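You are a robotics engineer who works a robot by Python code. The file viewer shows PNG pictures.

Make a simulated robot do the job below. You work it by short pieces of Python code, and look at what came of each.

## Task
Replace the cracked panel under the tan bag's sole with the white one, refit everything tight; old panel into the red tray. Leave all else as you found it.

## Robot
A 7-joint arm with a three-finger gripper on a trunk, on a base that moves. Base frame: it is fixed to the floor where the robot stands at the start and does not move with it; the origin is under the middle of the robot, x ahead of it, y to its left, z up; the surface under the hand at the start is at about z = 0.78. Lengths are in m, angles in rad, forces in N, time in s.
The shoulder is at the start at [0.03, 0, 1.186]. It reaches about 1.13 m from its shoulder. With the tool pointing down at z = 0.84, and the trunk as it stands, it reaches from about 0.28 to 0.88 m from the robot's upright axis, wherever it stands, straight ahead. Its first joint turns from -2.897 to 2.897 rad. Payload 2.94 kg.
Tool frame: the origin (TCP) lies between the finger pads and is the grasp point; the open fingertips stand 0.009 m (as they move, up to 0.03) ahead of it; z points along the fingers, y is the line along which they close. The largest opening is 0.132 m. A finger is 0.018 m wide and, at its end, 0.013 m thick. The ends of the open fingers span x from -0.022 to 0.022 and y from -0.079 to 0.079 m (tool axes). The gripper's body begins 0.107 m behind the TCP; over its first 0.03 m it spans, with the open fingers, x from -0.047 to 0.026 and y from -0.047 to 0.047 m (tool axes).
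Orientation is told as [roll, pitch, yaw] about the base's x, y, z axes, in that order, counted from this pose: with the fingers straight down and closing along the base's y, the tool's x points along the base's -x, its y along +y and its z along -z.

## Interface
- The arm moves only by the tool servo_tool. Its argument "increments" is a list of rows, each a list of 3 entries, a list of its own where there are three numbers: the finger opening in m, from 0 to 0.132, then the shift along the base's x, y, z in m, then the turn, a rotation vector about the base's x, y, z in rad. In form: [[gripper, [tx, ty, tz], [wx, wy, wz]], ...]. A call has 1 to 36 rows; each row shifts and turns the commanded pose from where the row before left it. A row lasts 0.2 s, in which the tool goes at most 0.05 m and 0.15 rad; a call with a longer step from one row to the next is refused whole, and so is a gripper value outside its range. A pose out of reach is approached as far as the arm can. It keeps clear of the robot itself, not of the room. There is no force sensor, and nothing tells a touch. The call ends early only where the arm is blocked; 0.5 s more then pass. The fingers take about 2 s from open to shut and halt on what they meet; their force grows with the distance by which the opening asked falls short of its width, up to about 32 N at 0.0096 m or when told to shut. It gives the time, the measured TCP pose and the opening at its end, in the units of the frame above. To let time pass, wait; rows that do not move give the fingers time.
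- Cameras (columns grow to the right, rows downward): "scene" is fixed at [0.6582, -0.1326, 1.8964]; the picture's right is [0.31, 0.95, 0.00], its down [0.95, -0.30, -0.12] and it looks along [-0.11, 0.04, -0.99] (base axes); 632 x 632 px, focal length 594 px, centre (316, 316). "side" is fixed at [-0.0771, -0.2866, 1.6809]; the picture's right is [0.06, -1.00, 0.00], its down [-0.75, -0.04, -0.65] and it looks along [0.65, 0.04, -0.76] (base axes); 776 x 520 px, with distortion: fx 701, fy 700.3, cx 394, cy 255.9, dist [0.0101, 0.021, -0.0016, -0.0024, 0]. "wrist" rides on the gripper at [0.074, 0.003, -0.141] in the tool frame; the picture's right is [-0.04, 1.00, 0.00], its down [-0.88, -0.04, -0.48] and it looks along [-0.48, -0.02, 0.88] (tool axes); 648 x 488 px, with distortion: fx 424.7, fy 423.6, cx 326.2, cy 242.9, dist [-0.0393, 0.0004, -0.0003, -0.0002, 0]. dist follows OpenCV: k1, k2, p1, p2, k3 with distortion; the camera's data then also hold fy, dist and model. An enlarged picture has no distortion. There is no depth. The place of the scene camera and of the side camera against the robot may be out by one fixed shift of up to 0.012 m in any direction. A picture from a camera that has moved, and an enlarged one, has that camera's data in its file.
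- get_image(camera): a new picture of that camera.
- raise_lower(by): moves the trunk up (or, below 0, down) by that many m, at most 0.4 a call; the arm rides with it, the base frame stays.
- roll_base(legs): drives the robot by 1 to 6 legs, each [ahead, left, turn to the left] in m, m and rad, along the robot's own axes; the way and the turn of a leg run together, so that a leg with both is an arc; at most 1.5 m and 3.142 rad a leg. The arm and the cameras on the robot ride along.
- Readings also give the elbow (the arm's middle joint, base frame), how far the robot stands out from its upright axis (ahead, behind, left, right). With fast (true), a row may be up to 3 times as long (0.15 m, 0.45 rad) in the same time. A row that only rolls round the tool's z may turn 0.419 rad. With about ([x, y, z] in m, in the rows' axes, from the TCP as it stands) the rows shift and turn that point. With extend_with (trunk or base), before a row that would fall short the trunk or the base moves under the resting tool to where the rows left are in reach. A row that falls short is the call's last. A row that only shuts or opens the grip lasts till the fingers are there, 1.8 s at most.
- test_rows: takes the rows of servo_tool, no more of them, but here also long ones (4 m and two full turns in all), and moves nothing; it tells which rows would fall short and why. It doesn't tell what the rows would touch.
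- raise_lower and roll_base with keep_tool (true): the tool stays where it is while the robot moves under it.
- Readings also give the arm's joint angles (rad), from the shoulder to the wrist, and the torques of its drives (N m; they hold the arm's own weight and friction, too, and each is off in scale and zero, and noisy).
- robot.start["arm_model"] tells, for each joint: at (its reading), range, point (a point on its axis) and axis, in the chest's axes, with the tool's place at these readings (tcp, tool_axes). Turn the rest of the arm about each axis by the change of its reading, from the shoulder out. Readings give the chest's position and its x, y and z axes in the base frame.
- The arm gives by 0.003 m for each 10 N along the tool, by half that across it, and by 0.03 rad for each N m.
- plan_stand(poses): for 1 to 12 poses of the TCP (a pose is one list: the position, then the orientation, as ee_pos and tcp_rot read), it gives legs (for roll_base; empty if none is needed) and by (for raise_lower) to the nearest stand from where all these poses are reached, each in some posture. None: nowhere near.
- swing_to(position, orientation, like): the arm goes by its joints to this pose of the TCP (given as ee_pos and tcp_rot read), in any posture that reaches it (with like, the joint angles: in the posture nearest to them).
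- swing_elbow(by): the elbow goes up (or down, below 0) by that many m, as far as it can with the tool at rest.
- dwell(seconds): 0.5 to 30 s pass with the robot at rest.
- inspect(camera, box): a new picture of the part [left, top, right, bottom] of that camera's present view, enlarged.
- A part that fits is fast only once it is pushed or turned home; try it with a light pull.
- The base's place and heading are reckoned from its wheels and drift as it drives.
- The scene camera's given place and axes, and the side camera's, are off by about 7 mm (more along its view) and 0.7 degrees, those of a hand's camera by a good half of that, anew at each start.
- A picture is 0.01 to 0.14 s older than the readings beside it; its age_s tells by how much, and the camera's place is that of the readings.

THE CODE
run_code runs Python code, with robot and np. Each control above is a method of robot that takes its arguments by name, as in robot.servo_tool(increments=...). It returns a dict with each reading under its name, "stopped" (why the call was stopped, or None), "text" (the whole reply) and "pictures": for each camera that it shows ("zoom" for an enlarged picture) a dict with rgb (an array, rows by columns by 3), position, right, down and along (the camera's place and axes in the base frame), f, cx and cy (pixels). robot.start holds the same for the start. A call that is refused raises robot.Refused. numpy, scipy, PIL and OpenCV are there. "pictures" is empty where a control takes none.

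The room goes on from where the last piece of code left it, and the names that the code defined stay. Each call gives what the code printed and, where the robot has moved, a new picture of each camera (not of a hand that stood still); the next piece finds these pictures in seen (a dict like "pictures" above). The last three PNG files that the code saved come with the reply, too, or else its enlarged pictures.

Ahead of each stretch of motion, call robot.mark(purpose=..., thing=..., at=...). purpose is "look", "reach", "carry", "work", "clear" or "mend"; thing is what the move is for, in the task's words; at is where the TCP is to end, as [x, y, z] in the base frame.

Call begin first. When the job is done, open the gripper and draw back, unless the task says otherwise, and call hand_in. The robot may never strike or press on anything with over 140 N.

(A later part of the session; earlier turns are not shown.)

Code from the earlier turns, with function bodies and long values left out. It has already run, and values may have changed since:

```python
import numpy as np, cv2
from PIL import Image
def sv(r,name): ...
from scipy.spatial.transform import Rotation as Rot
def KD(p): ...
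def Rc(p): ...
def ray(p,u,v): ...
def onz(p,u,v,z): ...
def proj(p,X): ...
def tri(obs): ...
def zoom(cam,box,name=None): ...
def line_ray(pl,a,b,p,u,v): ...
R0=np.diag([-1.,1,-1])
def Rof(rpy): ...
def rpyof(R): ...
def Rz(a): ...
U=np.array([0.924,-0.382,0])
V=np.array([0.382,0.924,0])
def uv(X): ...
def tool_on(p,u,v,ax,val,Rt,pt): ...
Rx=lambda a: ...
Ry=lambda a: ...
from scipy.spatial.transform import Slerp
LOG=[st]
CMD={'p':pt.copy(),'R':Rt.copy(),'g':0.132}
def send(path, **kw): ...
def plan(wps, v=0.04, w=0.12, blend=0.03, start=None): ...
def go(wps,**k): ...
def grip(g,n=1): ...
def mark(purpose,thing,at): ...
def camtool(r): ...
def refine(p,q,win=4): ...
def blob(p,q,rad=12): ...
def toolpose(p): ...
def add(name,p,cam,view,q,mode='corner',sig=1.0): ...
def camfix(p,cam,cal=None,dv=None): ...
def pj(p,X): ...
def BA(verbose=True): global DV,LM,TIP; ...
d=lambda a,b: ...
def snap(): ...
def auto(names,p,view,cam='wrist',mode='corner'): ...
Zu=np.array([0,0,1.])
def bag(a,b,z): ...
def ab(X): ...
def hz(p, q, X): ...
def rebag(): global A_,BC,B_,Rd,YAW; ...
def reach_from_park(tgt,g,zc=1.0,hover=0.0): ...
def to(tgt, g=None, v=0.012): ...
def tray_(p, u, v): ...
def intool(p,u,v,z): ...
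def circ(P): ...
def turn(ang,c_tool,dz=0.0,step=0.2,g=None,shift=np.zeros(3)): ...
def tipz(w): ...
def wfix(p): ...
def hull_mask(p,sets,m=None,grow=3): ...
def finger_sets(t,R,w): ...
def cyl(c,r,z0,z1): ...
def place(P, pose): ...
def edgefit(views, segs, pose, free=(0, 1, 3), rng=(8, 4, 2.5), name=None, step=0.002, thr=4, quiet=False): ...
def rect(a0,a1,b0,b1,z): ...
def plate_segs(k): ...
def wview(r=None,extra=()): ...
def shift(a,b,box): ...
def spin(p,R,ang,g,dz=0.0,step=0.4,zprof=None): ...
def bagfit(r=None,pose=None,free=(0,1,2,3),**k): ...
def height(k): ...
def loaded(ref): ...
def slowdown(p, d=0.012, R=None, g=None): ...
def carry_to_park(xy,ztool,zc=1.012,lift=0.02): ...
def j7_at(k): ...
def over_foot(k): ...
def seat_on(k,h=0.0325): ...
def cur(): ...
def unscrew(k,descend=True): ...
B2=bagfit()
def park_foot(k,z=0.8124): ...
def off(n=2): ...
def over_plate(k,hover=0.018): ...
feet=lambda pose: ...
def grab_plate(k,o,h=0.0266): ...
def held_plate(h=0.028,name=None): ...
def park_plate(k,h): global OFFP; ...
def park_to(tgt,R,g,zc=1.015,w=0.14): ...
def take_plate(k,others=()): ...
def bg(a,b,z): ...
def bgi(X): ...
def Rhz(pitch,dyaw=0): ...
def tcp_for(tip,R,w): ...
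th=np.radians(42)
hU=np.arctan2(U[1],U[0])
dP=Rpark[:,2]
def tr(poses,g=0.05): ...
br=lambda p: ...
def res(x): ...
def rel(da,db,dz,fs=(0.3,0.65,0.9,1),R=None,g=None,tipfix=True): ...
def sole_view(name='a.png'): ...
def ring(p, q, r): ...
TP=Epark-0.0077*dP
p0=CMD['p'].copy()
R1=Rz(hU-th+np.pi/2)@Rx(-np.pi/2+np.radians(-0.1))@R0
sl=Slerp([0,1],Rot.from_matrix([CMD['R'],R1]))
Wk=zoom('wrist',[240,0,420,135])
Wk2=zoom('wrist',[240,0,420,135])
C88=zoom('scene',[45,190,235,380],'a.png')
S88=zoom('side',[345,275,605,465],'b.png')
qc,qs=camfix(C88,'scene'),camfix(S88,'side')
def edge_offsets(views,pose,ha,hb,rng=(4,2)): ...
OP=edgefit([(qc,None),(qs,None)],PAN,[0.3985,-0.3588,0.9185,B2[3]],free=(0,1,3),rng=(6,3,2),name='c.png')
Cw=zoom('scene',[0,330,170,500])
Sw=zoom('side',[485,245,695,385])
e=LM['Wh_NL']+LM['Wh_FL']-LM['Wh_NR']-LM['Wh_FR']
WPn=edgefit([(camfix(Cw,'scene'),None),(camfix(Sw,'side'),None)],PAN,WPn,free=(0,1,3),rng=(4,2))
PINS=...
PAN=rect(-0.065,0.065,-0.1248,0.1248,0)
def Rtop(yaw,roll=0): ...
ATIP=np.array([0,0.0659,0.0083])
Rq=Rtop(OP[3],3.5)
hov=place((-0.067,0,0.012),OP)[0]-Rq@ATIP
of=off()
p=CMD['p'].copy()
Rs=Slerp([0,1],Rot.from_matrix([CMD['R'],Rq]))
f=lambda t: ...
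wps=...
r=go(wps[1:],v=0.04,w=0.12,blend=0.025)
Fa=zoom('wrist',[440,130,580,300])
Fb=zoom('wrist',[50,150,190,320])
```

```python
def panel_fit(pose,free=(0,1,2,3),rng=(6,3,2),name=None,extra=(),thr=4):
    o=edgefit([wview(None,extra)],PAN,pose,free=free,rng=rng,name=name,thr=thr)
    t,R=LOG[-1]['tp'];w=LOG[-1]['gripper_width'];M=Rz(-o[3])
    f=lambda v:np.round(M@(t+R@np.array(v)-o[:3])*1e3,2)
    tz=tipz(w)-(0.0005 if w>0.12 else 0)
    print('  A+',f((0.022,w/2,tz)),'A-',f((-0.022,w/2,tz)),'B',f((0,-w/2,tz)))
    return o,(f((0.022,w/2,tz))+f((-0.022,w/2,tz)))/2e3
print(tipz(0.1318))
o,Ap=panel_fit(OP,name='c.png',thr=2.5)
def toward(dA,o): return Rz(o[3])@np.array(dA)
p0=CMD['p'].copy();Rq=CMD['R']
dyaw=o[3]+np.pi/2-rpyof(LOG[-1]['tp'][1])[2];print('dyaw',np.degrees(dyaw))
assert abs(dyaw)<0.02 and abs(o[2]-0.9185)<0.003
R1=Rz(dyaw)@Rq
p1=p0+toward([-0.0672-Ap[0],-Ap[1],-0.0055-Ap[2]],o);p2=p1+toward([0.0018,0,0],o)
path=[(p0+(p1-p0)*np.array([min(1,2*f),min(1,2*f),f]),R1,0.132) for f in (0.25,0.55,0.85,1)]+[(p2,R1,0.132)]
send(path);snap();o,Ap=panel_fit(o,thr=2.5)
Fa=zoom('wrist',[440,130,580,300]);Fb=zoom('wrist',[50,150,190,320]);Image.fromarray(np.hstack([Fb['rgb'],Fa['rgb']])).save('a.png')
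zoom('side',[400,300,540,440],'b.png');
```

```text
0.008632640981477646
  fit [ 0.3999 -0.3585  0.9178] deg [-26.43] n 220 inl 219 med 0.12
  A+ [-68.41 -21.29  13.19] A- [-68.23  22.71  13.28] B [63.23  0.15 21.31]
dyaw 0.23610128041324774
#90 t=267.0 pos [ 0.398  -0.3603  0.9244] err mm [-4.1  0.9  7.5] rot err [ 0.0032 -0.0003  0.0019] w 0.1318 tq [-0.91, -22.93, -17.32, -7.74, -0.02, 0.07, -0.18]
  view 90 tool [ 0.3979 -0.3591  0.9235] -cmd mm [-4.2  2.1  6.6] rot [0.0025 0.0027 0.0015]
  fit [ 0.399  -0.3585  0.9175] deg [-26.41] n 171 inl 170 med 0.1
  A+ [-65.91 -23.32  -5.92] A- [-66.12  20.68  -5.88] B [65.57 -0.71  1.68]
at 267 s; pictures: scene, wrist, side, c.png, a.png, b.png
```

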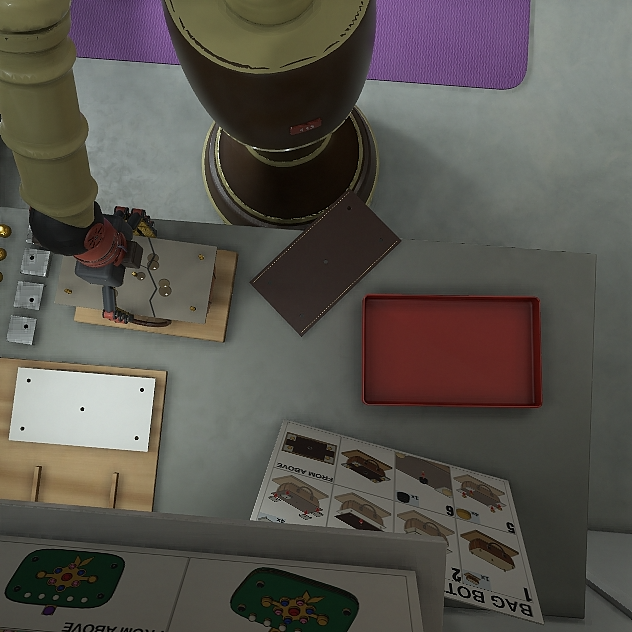

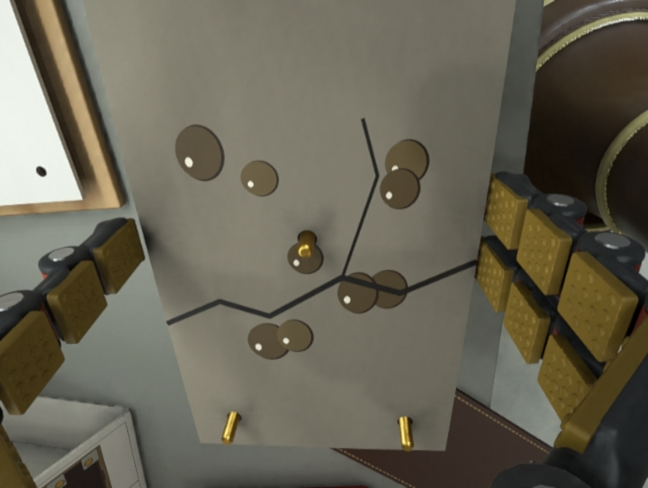

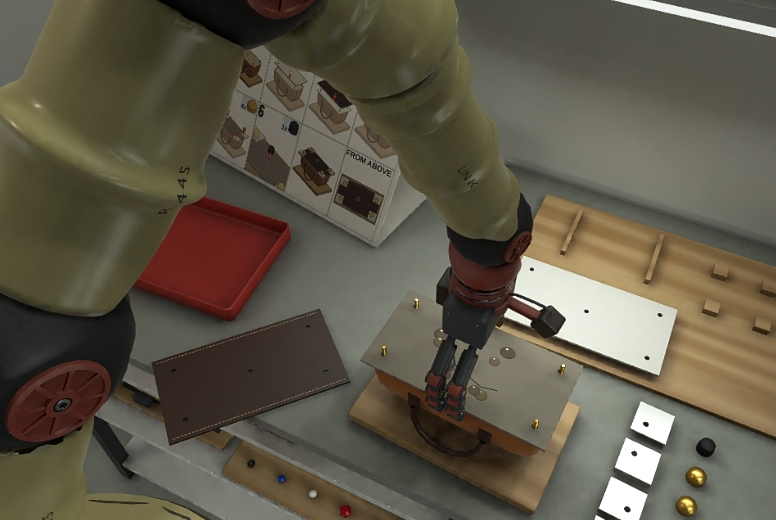

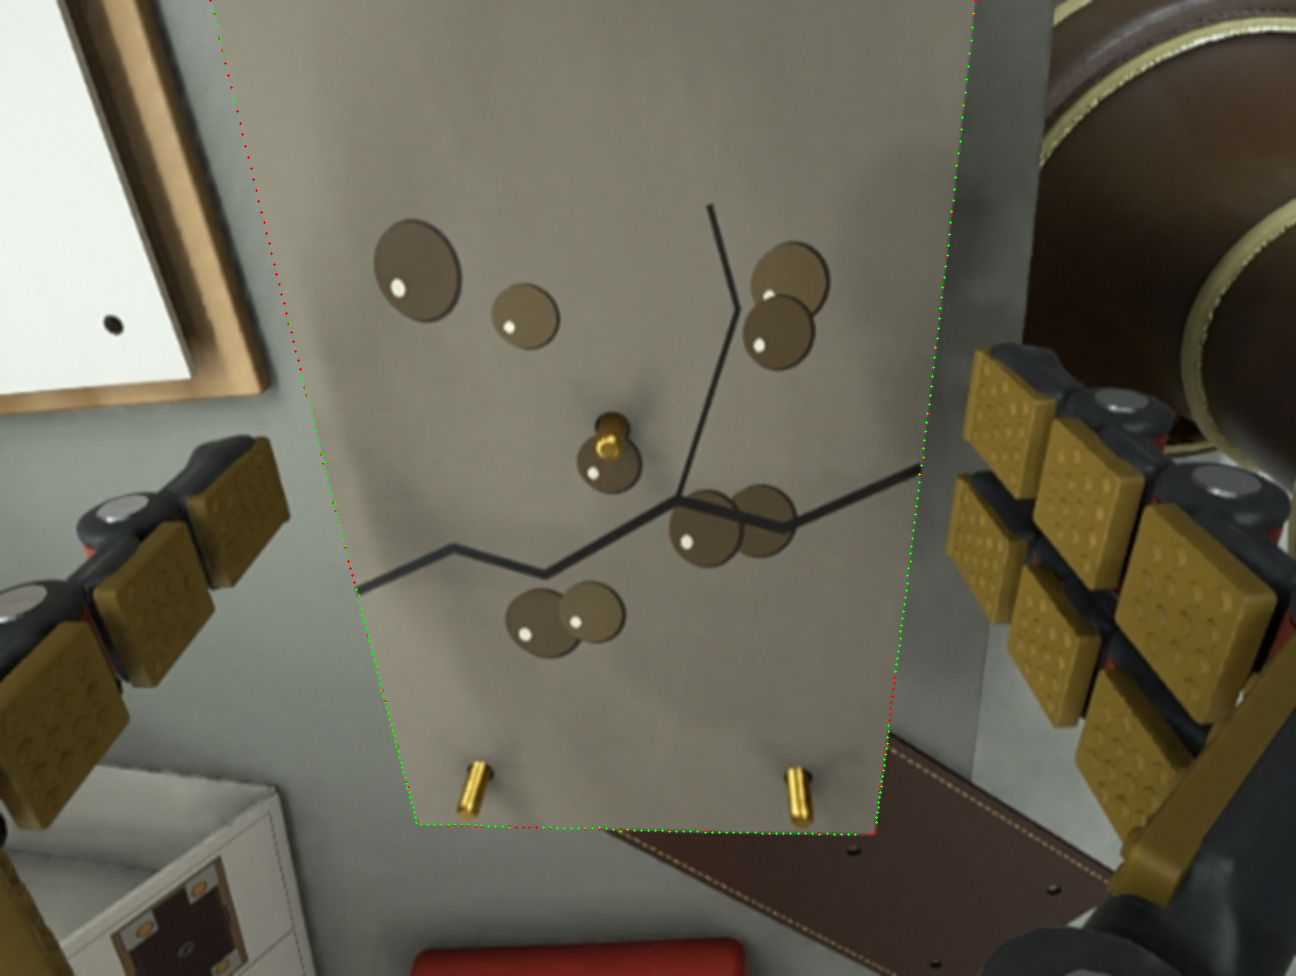

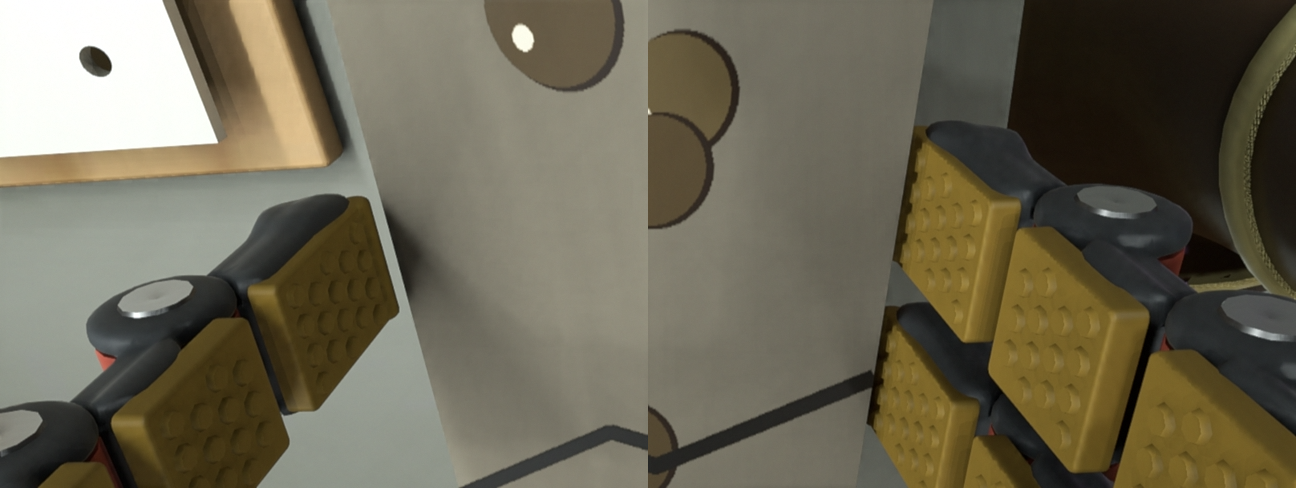

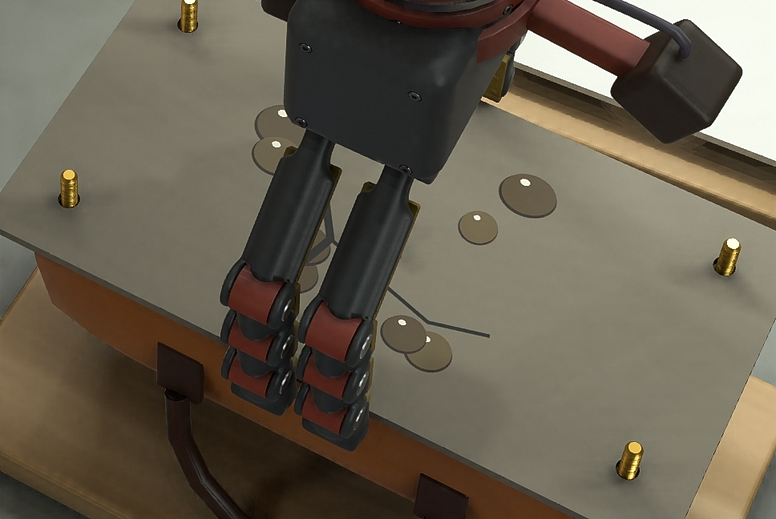

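```python
def roll_back(o,shift,roll=3.5,dz=0):
    p0=CMD['p'].copy();R_=CMD['R'];c=p0+R_@ATIP+toward([shift,0,0],o);ax=Rz(o[3])[:,1]
    path=[(c-R_@ATIP,R_,0.132)]
    for f in (0.25,0.55,0.85,1):
        Q=Rot.from_rotvec(ax*np.radians(roll)*f).as_matrix()@R_;path.append((c+[0,0,dz*f]-Q@ATIP,Q,0.132))
    print('final rpy',rpyof(path[-1][1]));return path
path=roll_back(o,0.0009);assert abs(rpyof(path[-1][1])[0])<0.005
send(path);snap();o,Ap=panel_fit(o,thr=2.5)
Fa=zoom('wrist',[440,130,580,300]);Fb=zoom('wrist',[50,150,190,320]);Image.fromarray(np.hstack([Fb['rgb'],Fa['rgb']])).save('a.png')
```

```text
final rpy [-0.     -0.0002  1.1131]
#91 t=268.2 pos [ 0.4008 -0.3628  0.919 ] err mm [-2.7 -0.9  6.1] rot err [0.0012 0.0005 0.0039] w 0.1318 tq [-1.11, -24.53, -17.65, -7.6, 0.01, 0.06, -0.17]
  view 91 tool [ 0.4002 -0.3613  0.9188] -cmd mm [-3.3  0.6  5.9] rot [-0.0012 -0.0016  0.002 ]
  fit [ 0.4003 -0.3595  0.9172] deg [-26.48] n 173 inl 171 med 0.08
  A+ [-65.02 -24.11  -6.66] A- [-65.3   19.89  -6.66] B [66.63 -1.27 -6.41]
at 268 s; pictures: scene, wrist, side, a.png
```

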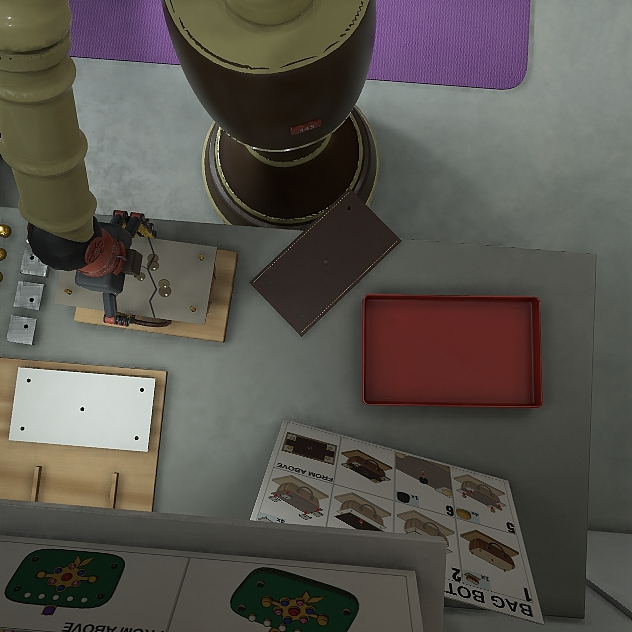

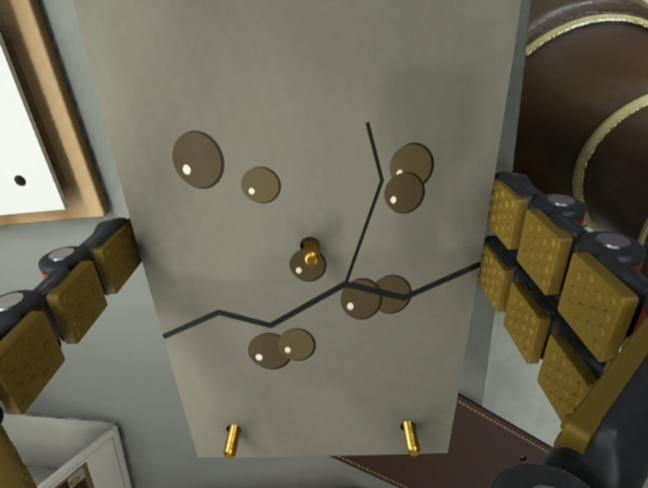

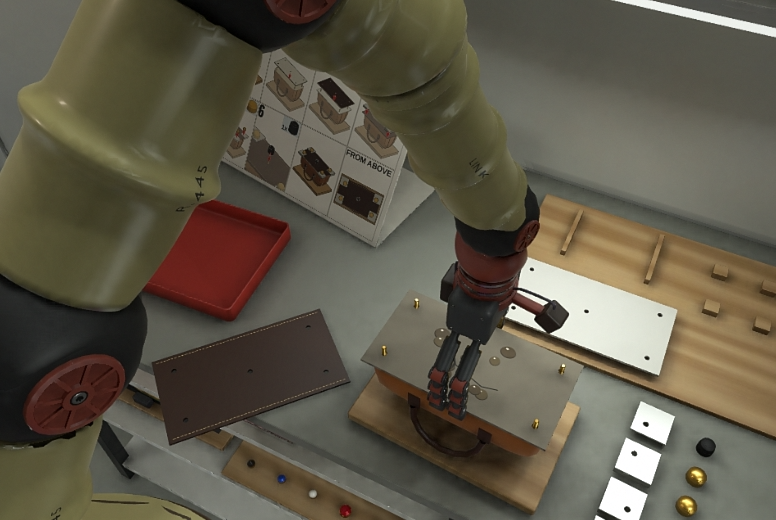

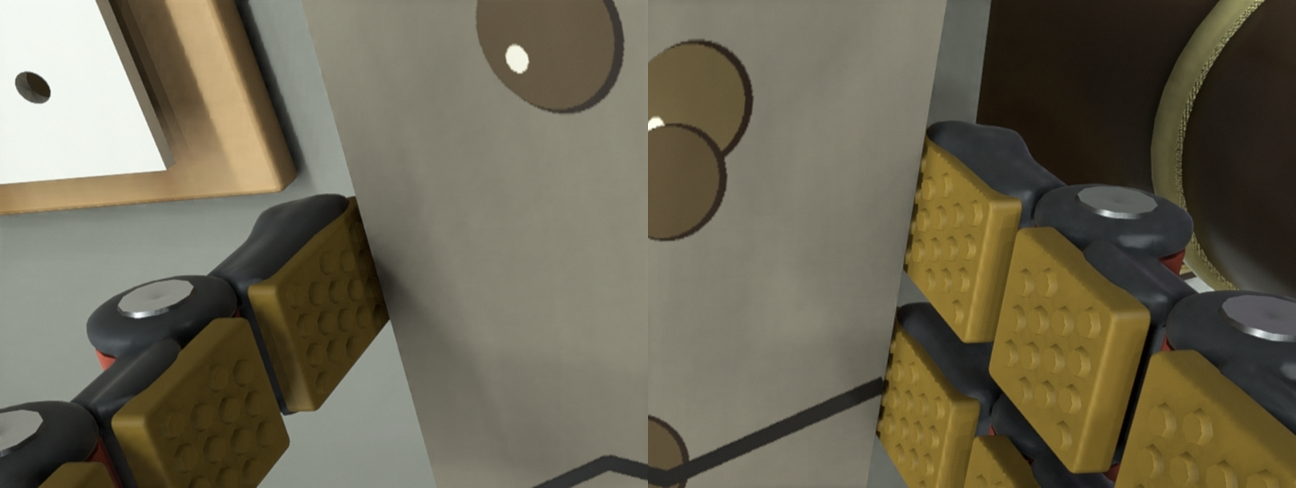

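```python
p=CMD['p']+toward([-0.0008,0,0],o);send([(p,CMD['R'],0.132),(p,CMD['R'],0.120)]);grip(0.120);snap();o,Ap=panel_fit(o,thr=2.5)
GRP=(cur().copy(),o.copy())
TRAY=np.array([0.6833,0.116,0.783]);TY=np.radians(-19.0)
mark('carry','cracked panel',TRAY+[0,0,0.01])
send([(p+[0,0,0.026*f],CMD['R'],0.120) for f in (0.1,0.25,0.45,0.65,0.85,1)]);snap()
o,Ap=panel_fit(o+[0,0,0.026,0],thr=2.5,name='a.png')
zoom('side',[345,275,605,465],'b.png');
```

```text
#92 t=269.3 pos [ 0.3996 -0.3609  0.9195] err mm [-3.2  0.6  6.6] rot err [0.0012 0.0005 0.0039] w 0.1298 tq [-0.89, -23.4, -17.51, -8.53, -0.11, 0.28, 0.01]
#93 t=269.6 pos [ 0.3996 -0.3609  0.9195] err mm [-3.2  0.6  6.6] rot err [-0.002  -0.0013 -0.0001] w 0.1298 tq [-0.81, -23.32, -17.29, -7.84, 0.18, 0.34, -0.39]
  view 93 tool [ 0.3996 -0.3601  0.9188] -cmd mm [-3.2  1.4  5.9] rot [ 0.0005 -0.0007  0.0007]
  fit [ 0.4002 -0.3589  0.9173] deg [-26.54] n 170 inl 169 med 0.11
  A+ [-64.8  -23.76  -7.77] A- [-65.08  20.24  -7.73] B [64.86 -0.95 -7.7 ]
#94 t=271.3 pos [ 0.398  -0.3607  0.9457] err mm [-4.8  0.8  6.8] rot err [-0.0002  0.0001  0.0019] w 0.1298 tq [-1.19, -23.38, -17.8, -8.44, 0.03, 0.01, -0.15]
  view 94 tool [ 0.3973 -0.3613  0.9459] -cmd mm [-5.5  0.2  7. ] rot [-0.0006  0.0007  0.0013]
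  fit [ 0.3977 -0.3605  0.9445] deg [-26.45] n 186 inl 184 med 0.08
  A+ [-64.78 -23.23  -7.81] A- [-65.01  20.77  -7.84] B [64.9  -0.54 -7.87]
at 271 s; pictures: scene, wrist, side, a.png, b.png
```

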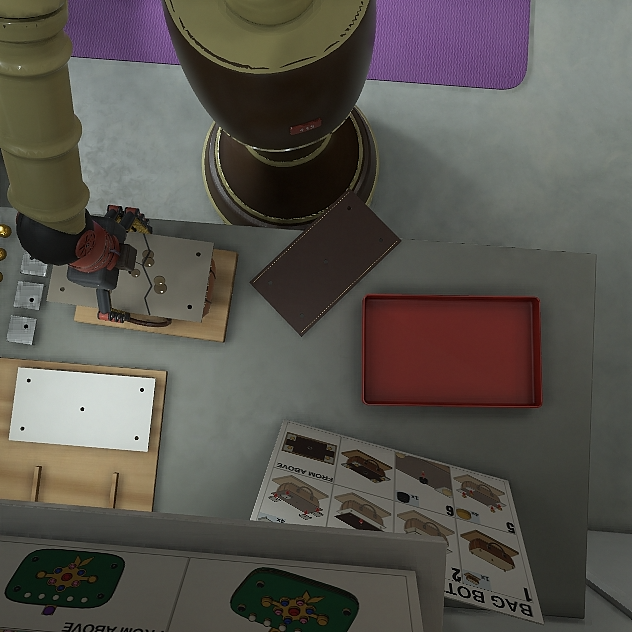

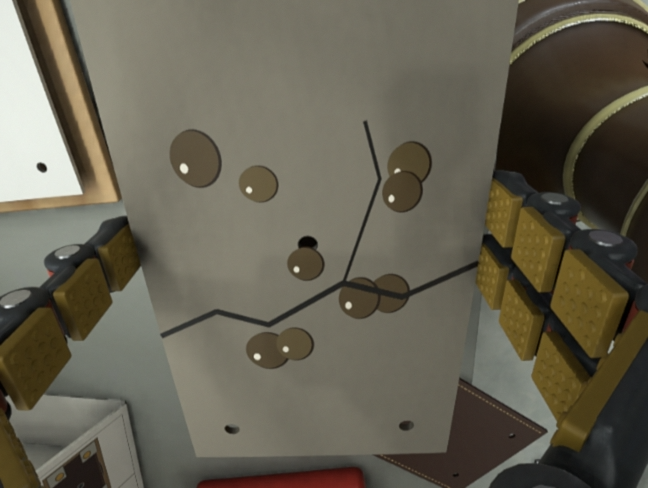

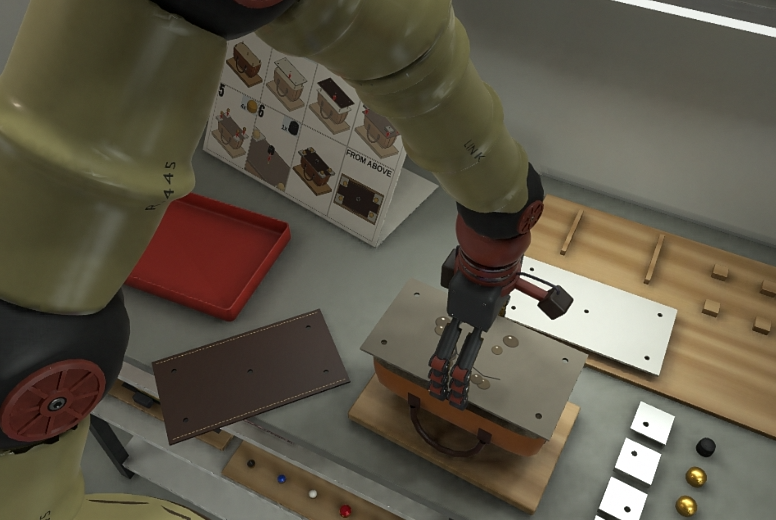

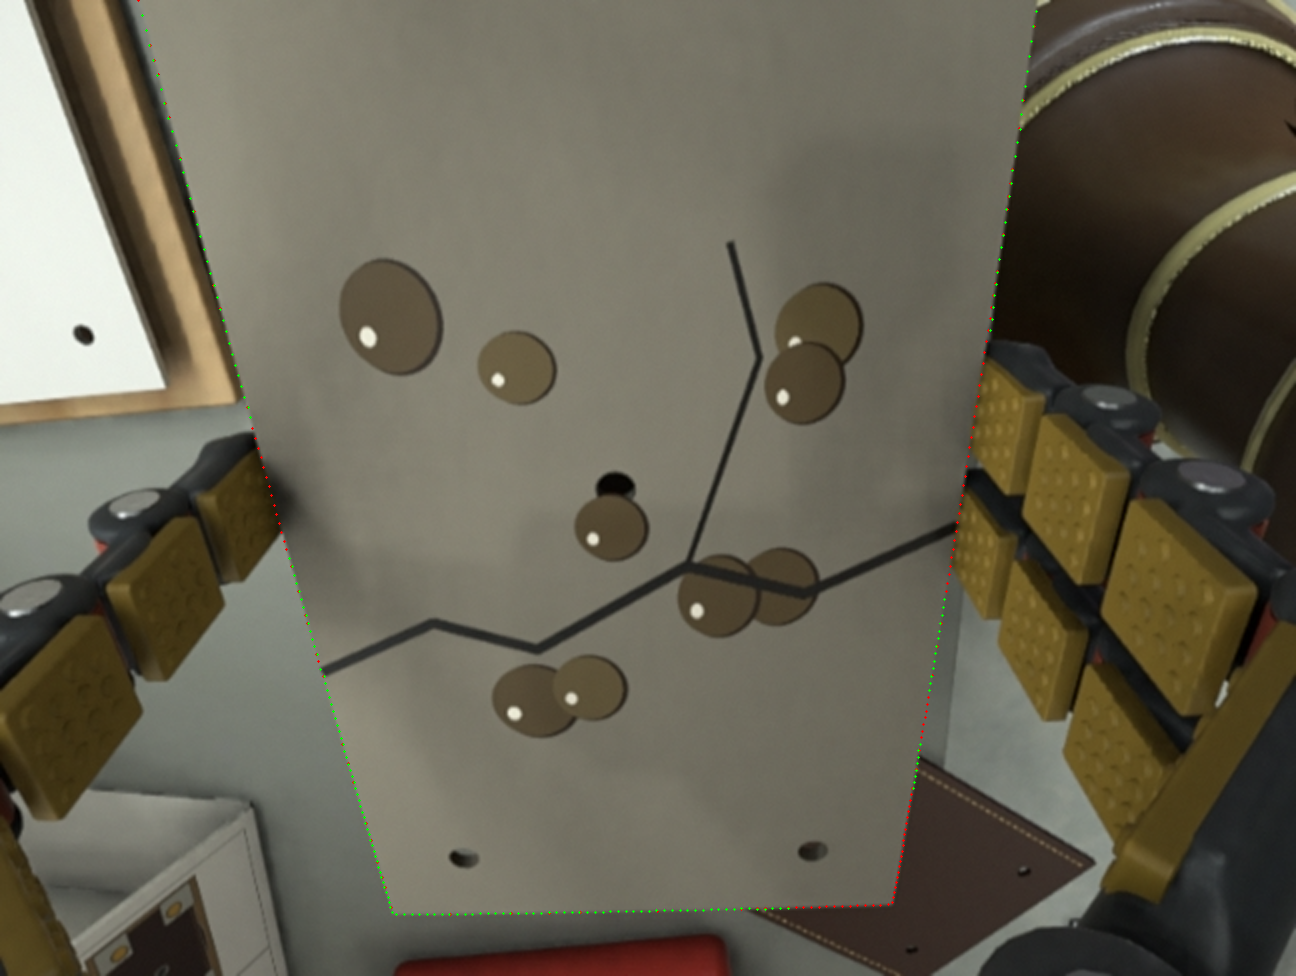

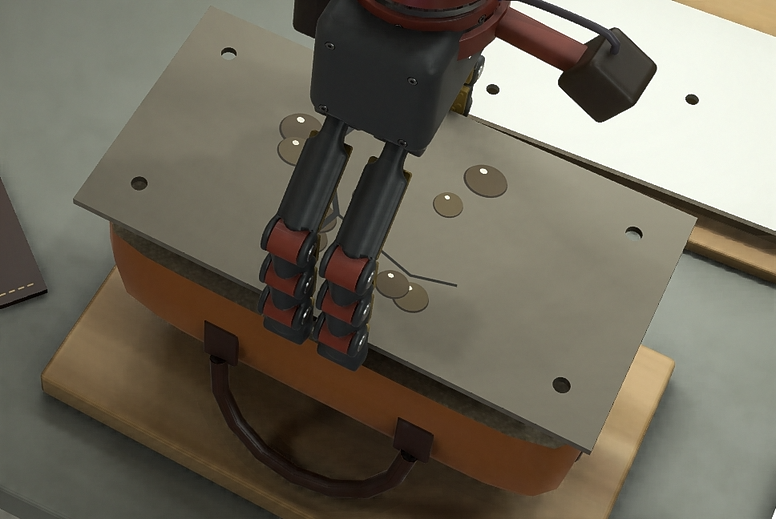

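```python
of=off();p=CMD['p'].copy();Rq=Rtop(TY)
tgt=np.array([TRAY[0],TRAY[1],0.828])
wps=[(p+[0.008,0.016,0.015],None,0.12),(np.array([0.53,-0.10,0.96])-of,Rtop(np.radians(-22)),0.12),(np.array([0.675,0.10,0.89])-of,Rq,0.12),(tgt-of,Rq,0.12)]
r=go(wps,v=0.036,w=0.1,blend=0.035);snap()
Ct=zoom('scene',[340,250,560,470],'a.png');St=zoom('side',[40,140,310,340],'b.png')
t,R=LOG[-1]['tp']
TR=rect(-0.099,0.099,-0.162,0.162,0)
ext=[[t+R@np.array([x,y,0.0015]) for x in (-.127,.127) for y in (-.067,.067)]]
oT=edgefit([wview(None,ext)],TR,[TRAY[0],TRAY[1],0.81,TY],free=(0,1,3),rng=(10,5,3),name='c.png');print(oT[:2]-t[:2])
```

```text
#95 t=276.1 pos [0.6856 0.1139 0.8253] err mm [-2.  -1.3  3.7] rot err [ 0.0009 -0.0003 -0.0002] w 0.1298 tq [-0.82, -33.39, -22.12, -9.47, -0.03, 0.08, -0.16]
  view 95 tool [0.6855 0.1141 0.8252] -cmd mm [-2.1 -1.1  3.7] rot [-0.0011 -0.0011 -0.0004]
  fit [0.6872 0.116  0.81  ] deg [-19.43] n 155 inl 151 med 0.07
[0.0017 0.0018]
at 276 s; pictures: scene, wrist, side, a.png, b.png, c.png
```

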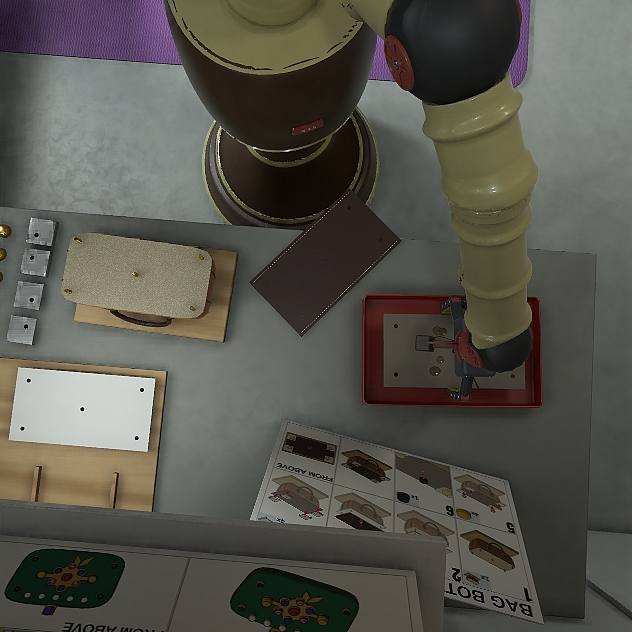

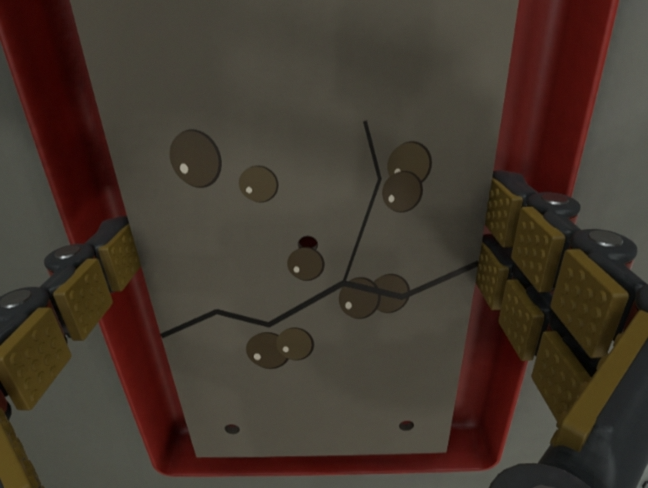

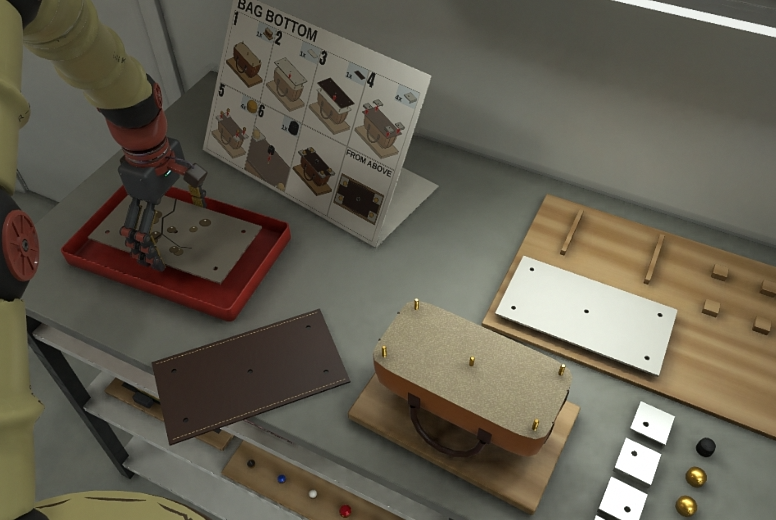

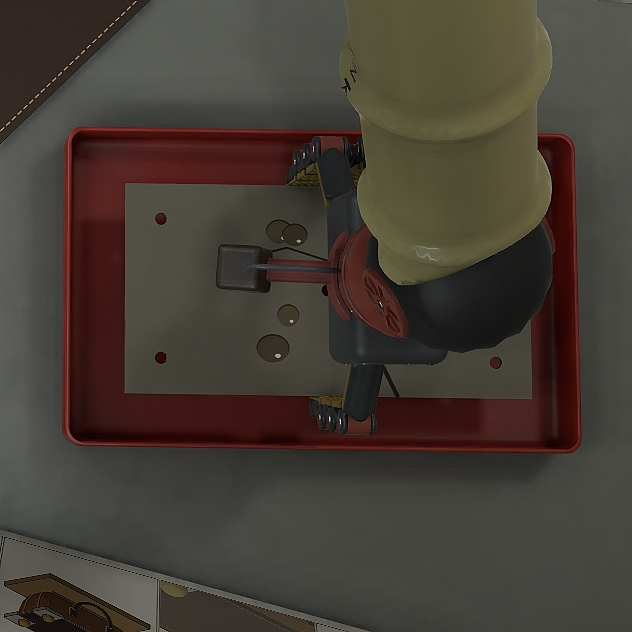

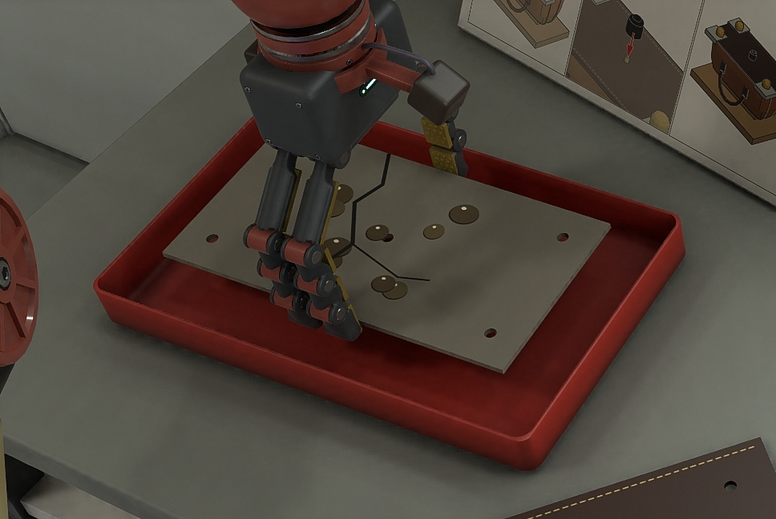

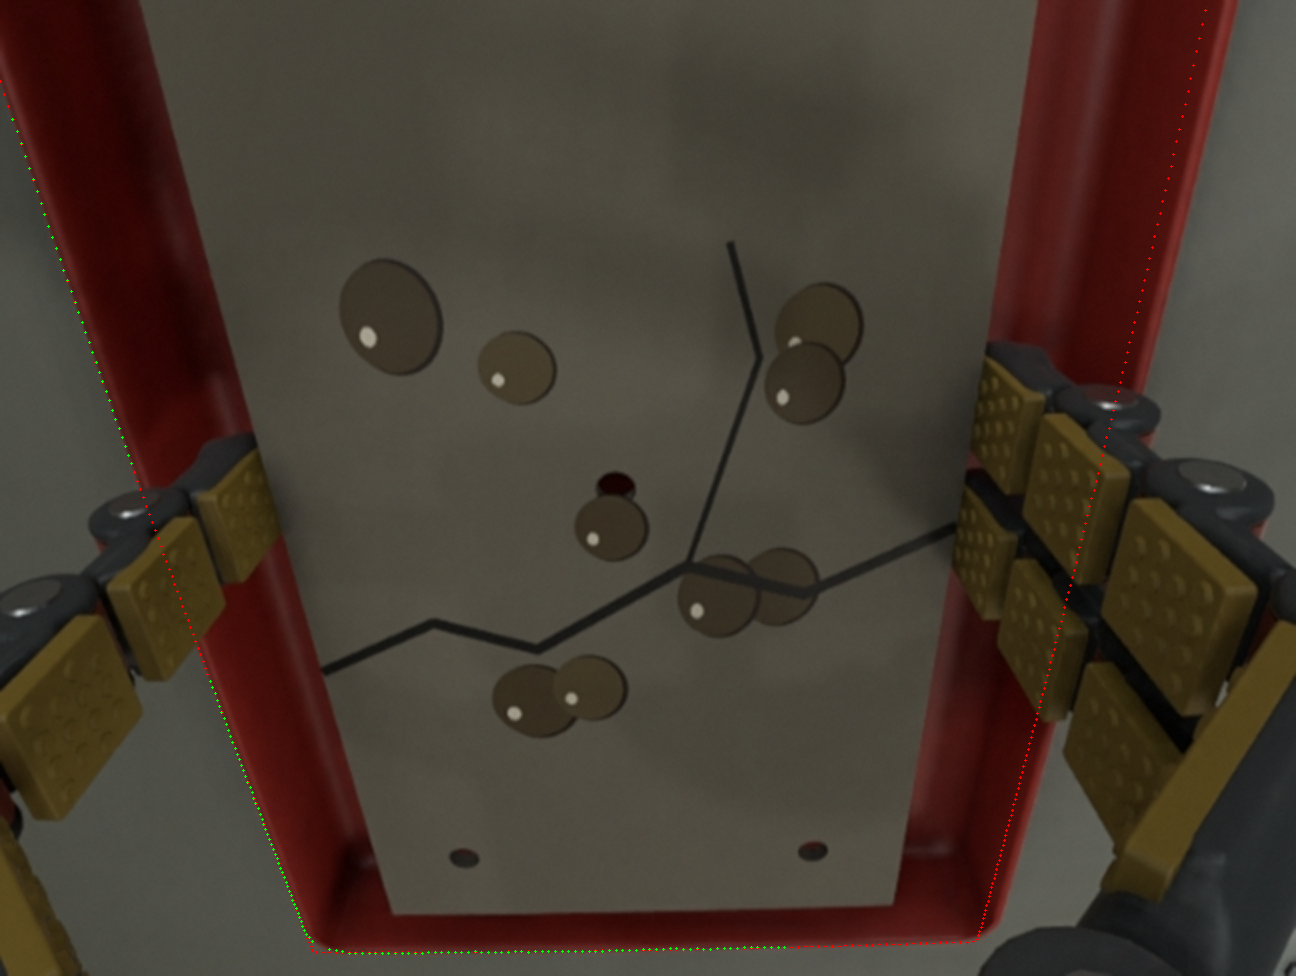

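```python
p0=CMD['p'].copy();p=p0+np.array([-0.001,0.001,0.7932-cur()[2]])
send([(p0+(p-p0)*f,CMD['R'],0.12) for f in (0.2,0.5,0.75,0.9,0.97,1)]);snap()
mark('clear','cracked panel',cur()+[0,0,0.08])
grip(0.132,2);snap()
t,R=LOG[-1]['tp'];o,Ap=panel_fit([t[0],t[1],0.788,TY],thr=2.5)
zoom('side',[40,140,310,340],'a.png')
CP=[zoom('scene',b) for b in ([150,225,255,330],[40,215,145,320])];SP=[zoom('side',b) for b in ([360,285,490,372],[465,345,595,440])]
Image.fromarray(np.hstack([CP[1]['rgb'],CP[0]['rgb']])).save('b.png');Image.fromarray(np.hstack([SP[0]['rgb'],SP[1]['rgb']])).save('c.png')
```

```text
#96 t=277.5 pos [0.6814 0.1163 0.7957] err mm [-5.2  0.1  6.2] rot err [-0.0016 -0.0016 -0.0002] w 0.1298 tq [-0.48, -32.79, -21.99, -9.44, 0.08, 0.25, -0.25]
  view 96 tool [0.6814 0.1173 0.7979] -cmd mm [-5.3  1.1  8.4] rot [0.0003 0.0004 0.0017]
#97 t=278.1 pos [0.6812 0.1165 0.7957] err mm [-5.4  0.3  6.2] rot err [-0.0009  0.0003 -0.0002] w 0.132 tq [-0.77, -32.37, -21.54, -8.76, 0.09, 0.2, -0.25]
  view 97 tool [0.6812 0.1175 0.798 ] -cmd mm [-5.5  1.3  8.5] rot [-0.0008  0.0017  0.0017]
  fit [0.6814 0.1187 0.7886] deg [-19.11] n 221 inl 221 med 0.12
  A+ [-65.73 -23.4    1.52] A- [-65.89  20.6    1.47] B [66.19 -0.91  1.32]
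at 278 s; pictures: scene, wrist, side, a.png, b.png, c.png
```

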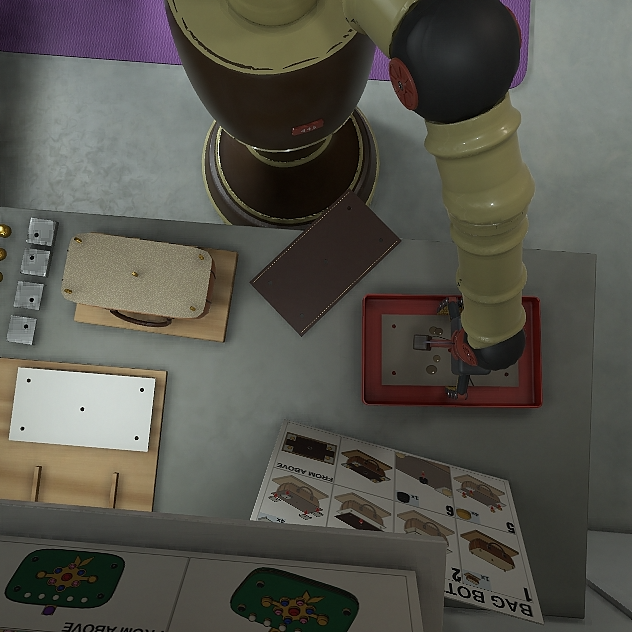

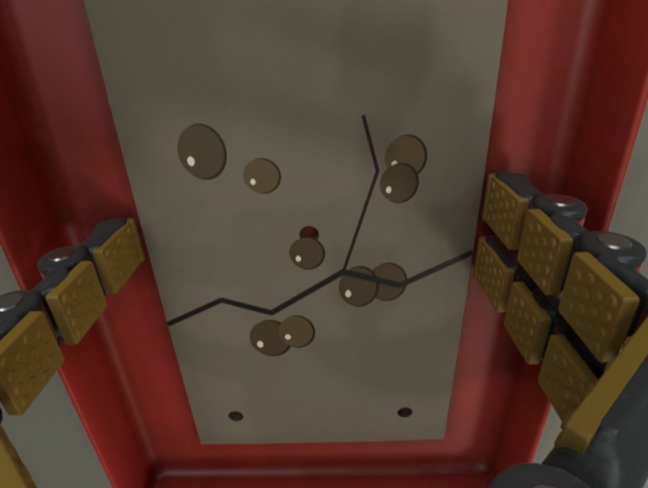

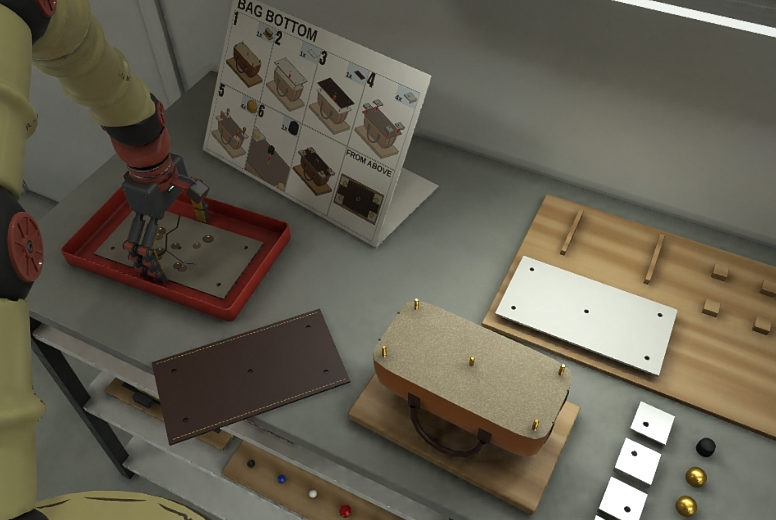

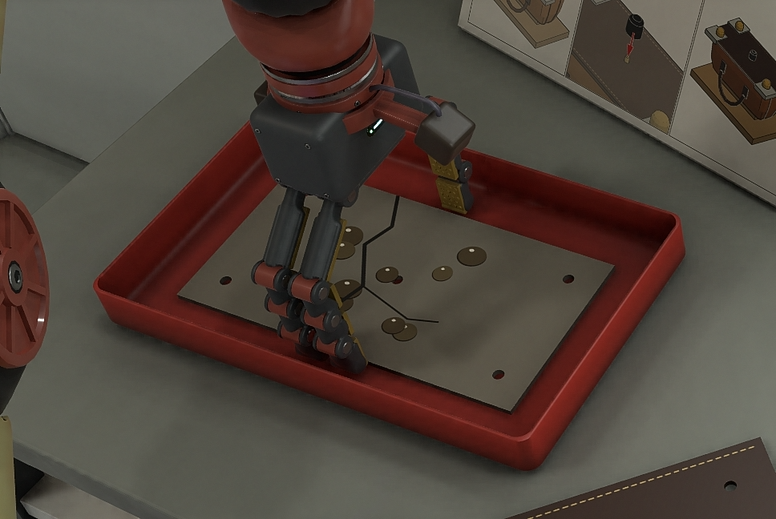

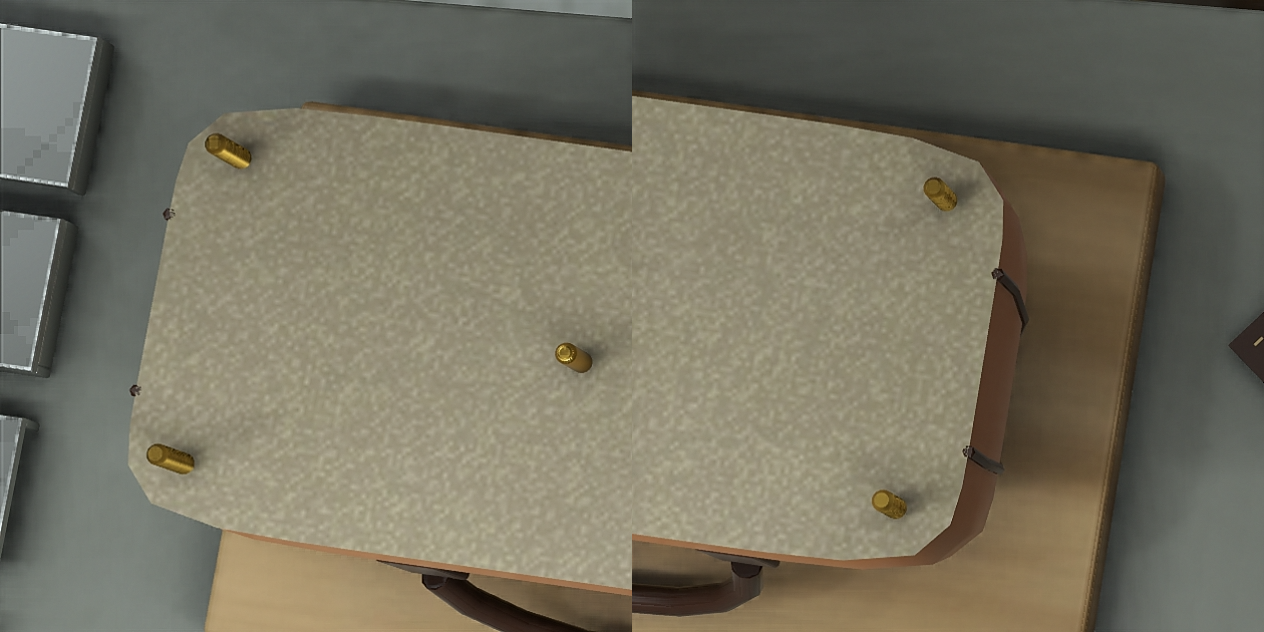

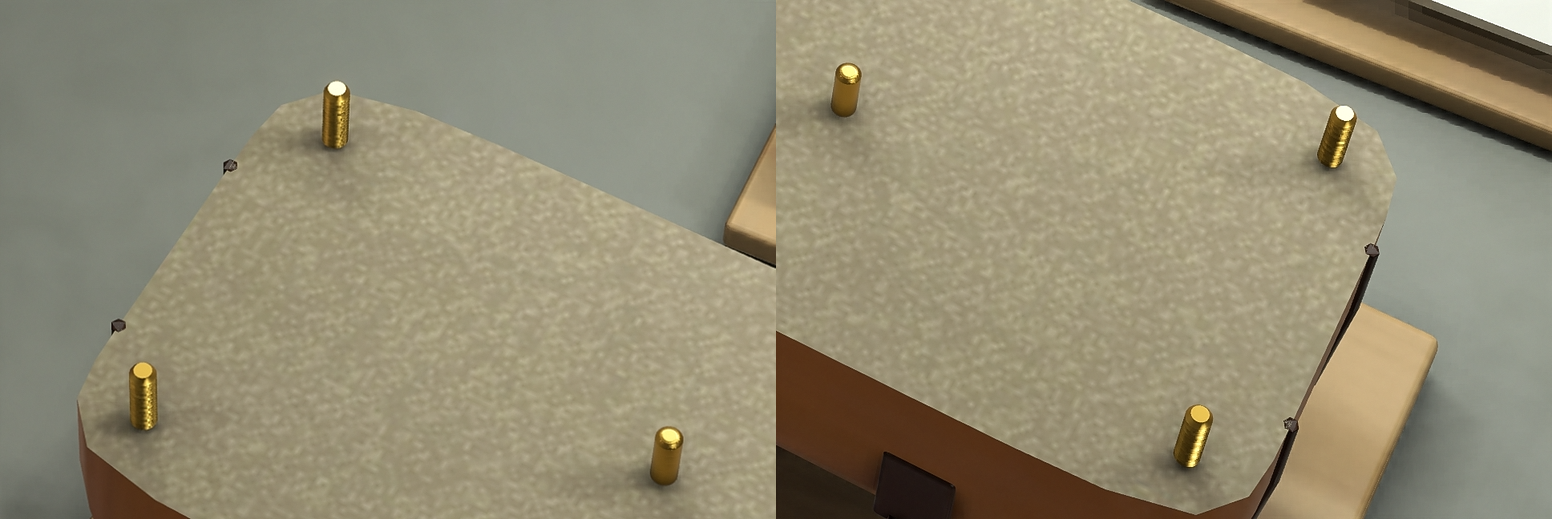

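```python
PO={'NL':[(CP[0],(301,186)),(SP[0],(142,370))],'FL':[(CP[0],(249,499)),(SP[0],(337,88.5))],'FR':[(CP[1],(154,453)),(SP[1],(569,113))],'NR':[(CP[1],(213.5,143)),(SP[1],(423,413))],'C':[(CP[1],(564.5,352)),(SP[1],(73,70))]}
PT={}
for k,((a,ua),(b,ub)) in PO.items():
    PT[k],e=tri([(camfix(a,'scene'),ua[0]+.5,ua[1]+.5),(camfix(b,'side'),ub[0]+.5,ub[1]+.5)]);print(k,bgi(PT[k]),e)
def uvz(u,v,z): return u*U/np.linalg.norm(U)+v*V/np.linalg.norm(V)+z*Zu
of=np.array([-0.004,0.0005,0.007]);p=CMD['p'].copy()
Rq=Rtop(WPn[3],3.5);hov=place((-0.067,0,0.012),WPn)[0]-Rq@ATIP
mark('reach','white panel',hov-[0,0,0.018])
wps=[(p+[0,0,0.05],None,0.132),(uvz(0.59,0.3,0.93)-of,None,0.132),(uvz(0.61,-0.02,0.975)-of,Rtop(np.radians(-22),1.5),0.132),(uvz(0.69,-0.24,0.945)-of,Rq,0.132),(hov-of+[0,0,0.05],Rq,0.132),(hov-of,Rq,0.132)]
path=plan(wps,v=0.042,w=0.1,blend=0.03);path.append(path[-1])
send(path);snap();o,Ap=panel_fit(WPn,name='a.png',rng=(8,4,2))
```

```text
NL [-0.0433  0.102   0.934 ] [0.0001, 0.0001]
FL [0.0426 0.1017 0.9338] [0.0001, 0.0001]
FR [ 0.0422 -0.1039  0.9339] [0.0003, 0.0003]
NR [-0.0435 -0.1034  0.9337] [0.0003, 0.0003]
C [-0.0005 -0.0009  0.9301] [0.0001, 0.0001]
#98 t=283.5 pos [ 0.5731 -0.5456  0.8292] err mm [-1.1  1.1  5.8] rot err [-0.0021 -0.0023 -0.0019] w 0.132 tq [-0.89, -36.32, -24.18, -11.13, -0.01, 0.01, -0.15]
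  view 98 tool [ 0.5729 -0.5457  0.8297] -cmd mm [-1.3  1.   6.3] rot [-0.001  -0.0004 -0.0031]
  fit [ 0.5735 -0.5476  0.8054] deg [-23.21] n 259 inl 259 med 0.05
  A+ [-66.73 -20.3   12.24] A- [-66.6   23.7   12.21] B [65.08  1.32 20.39]
at 284 s; pictures: scene, wrist, side, a.png
```

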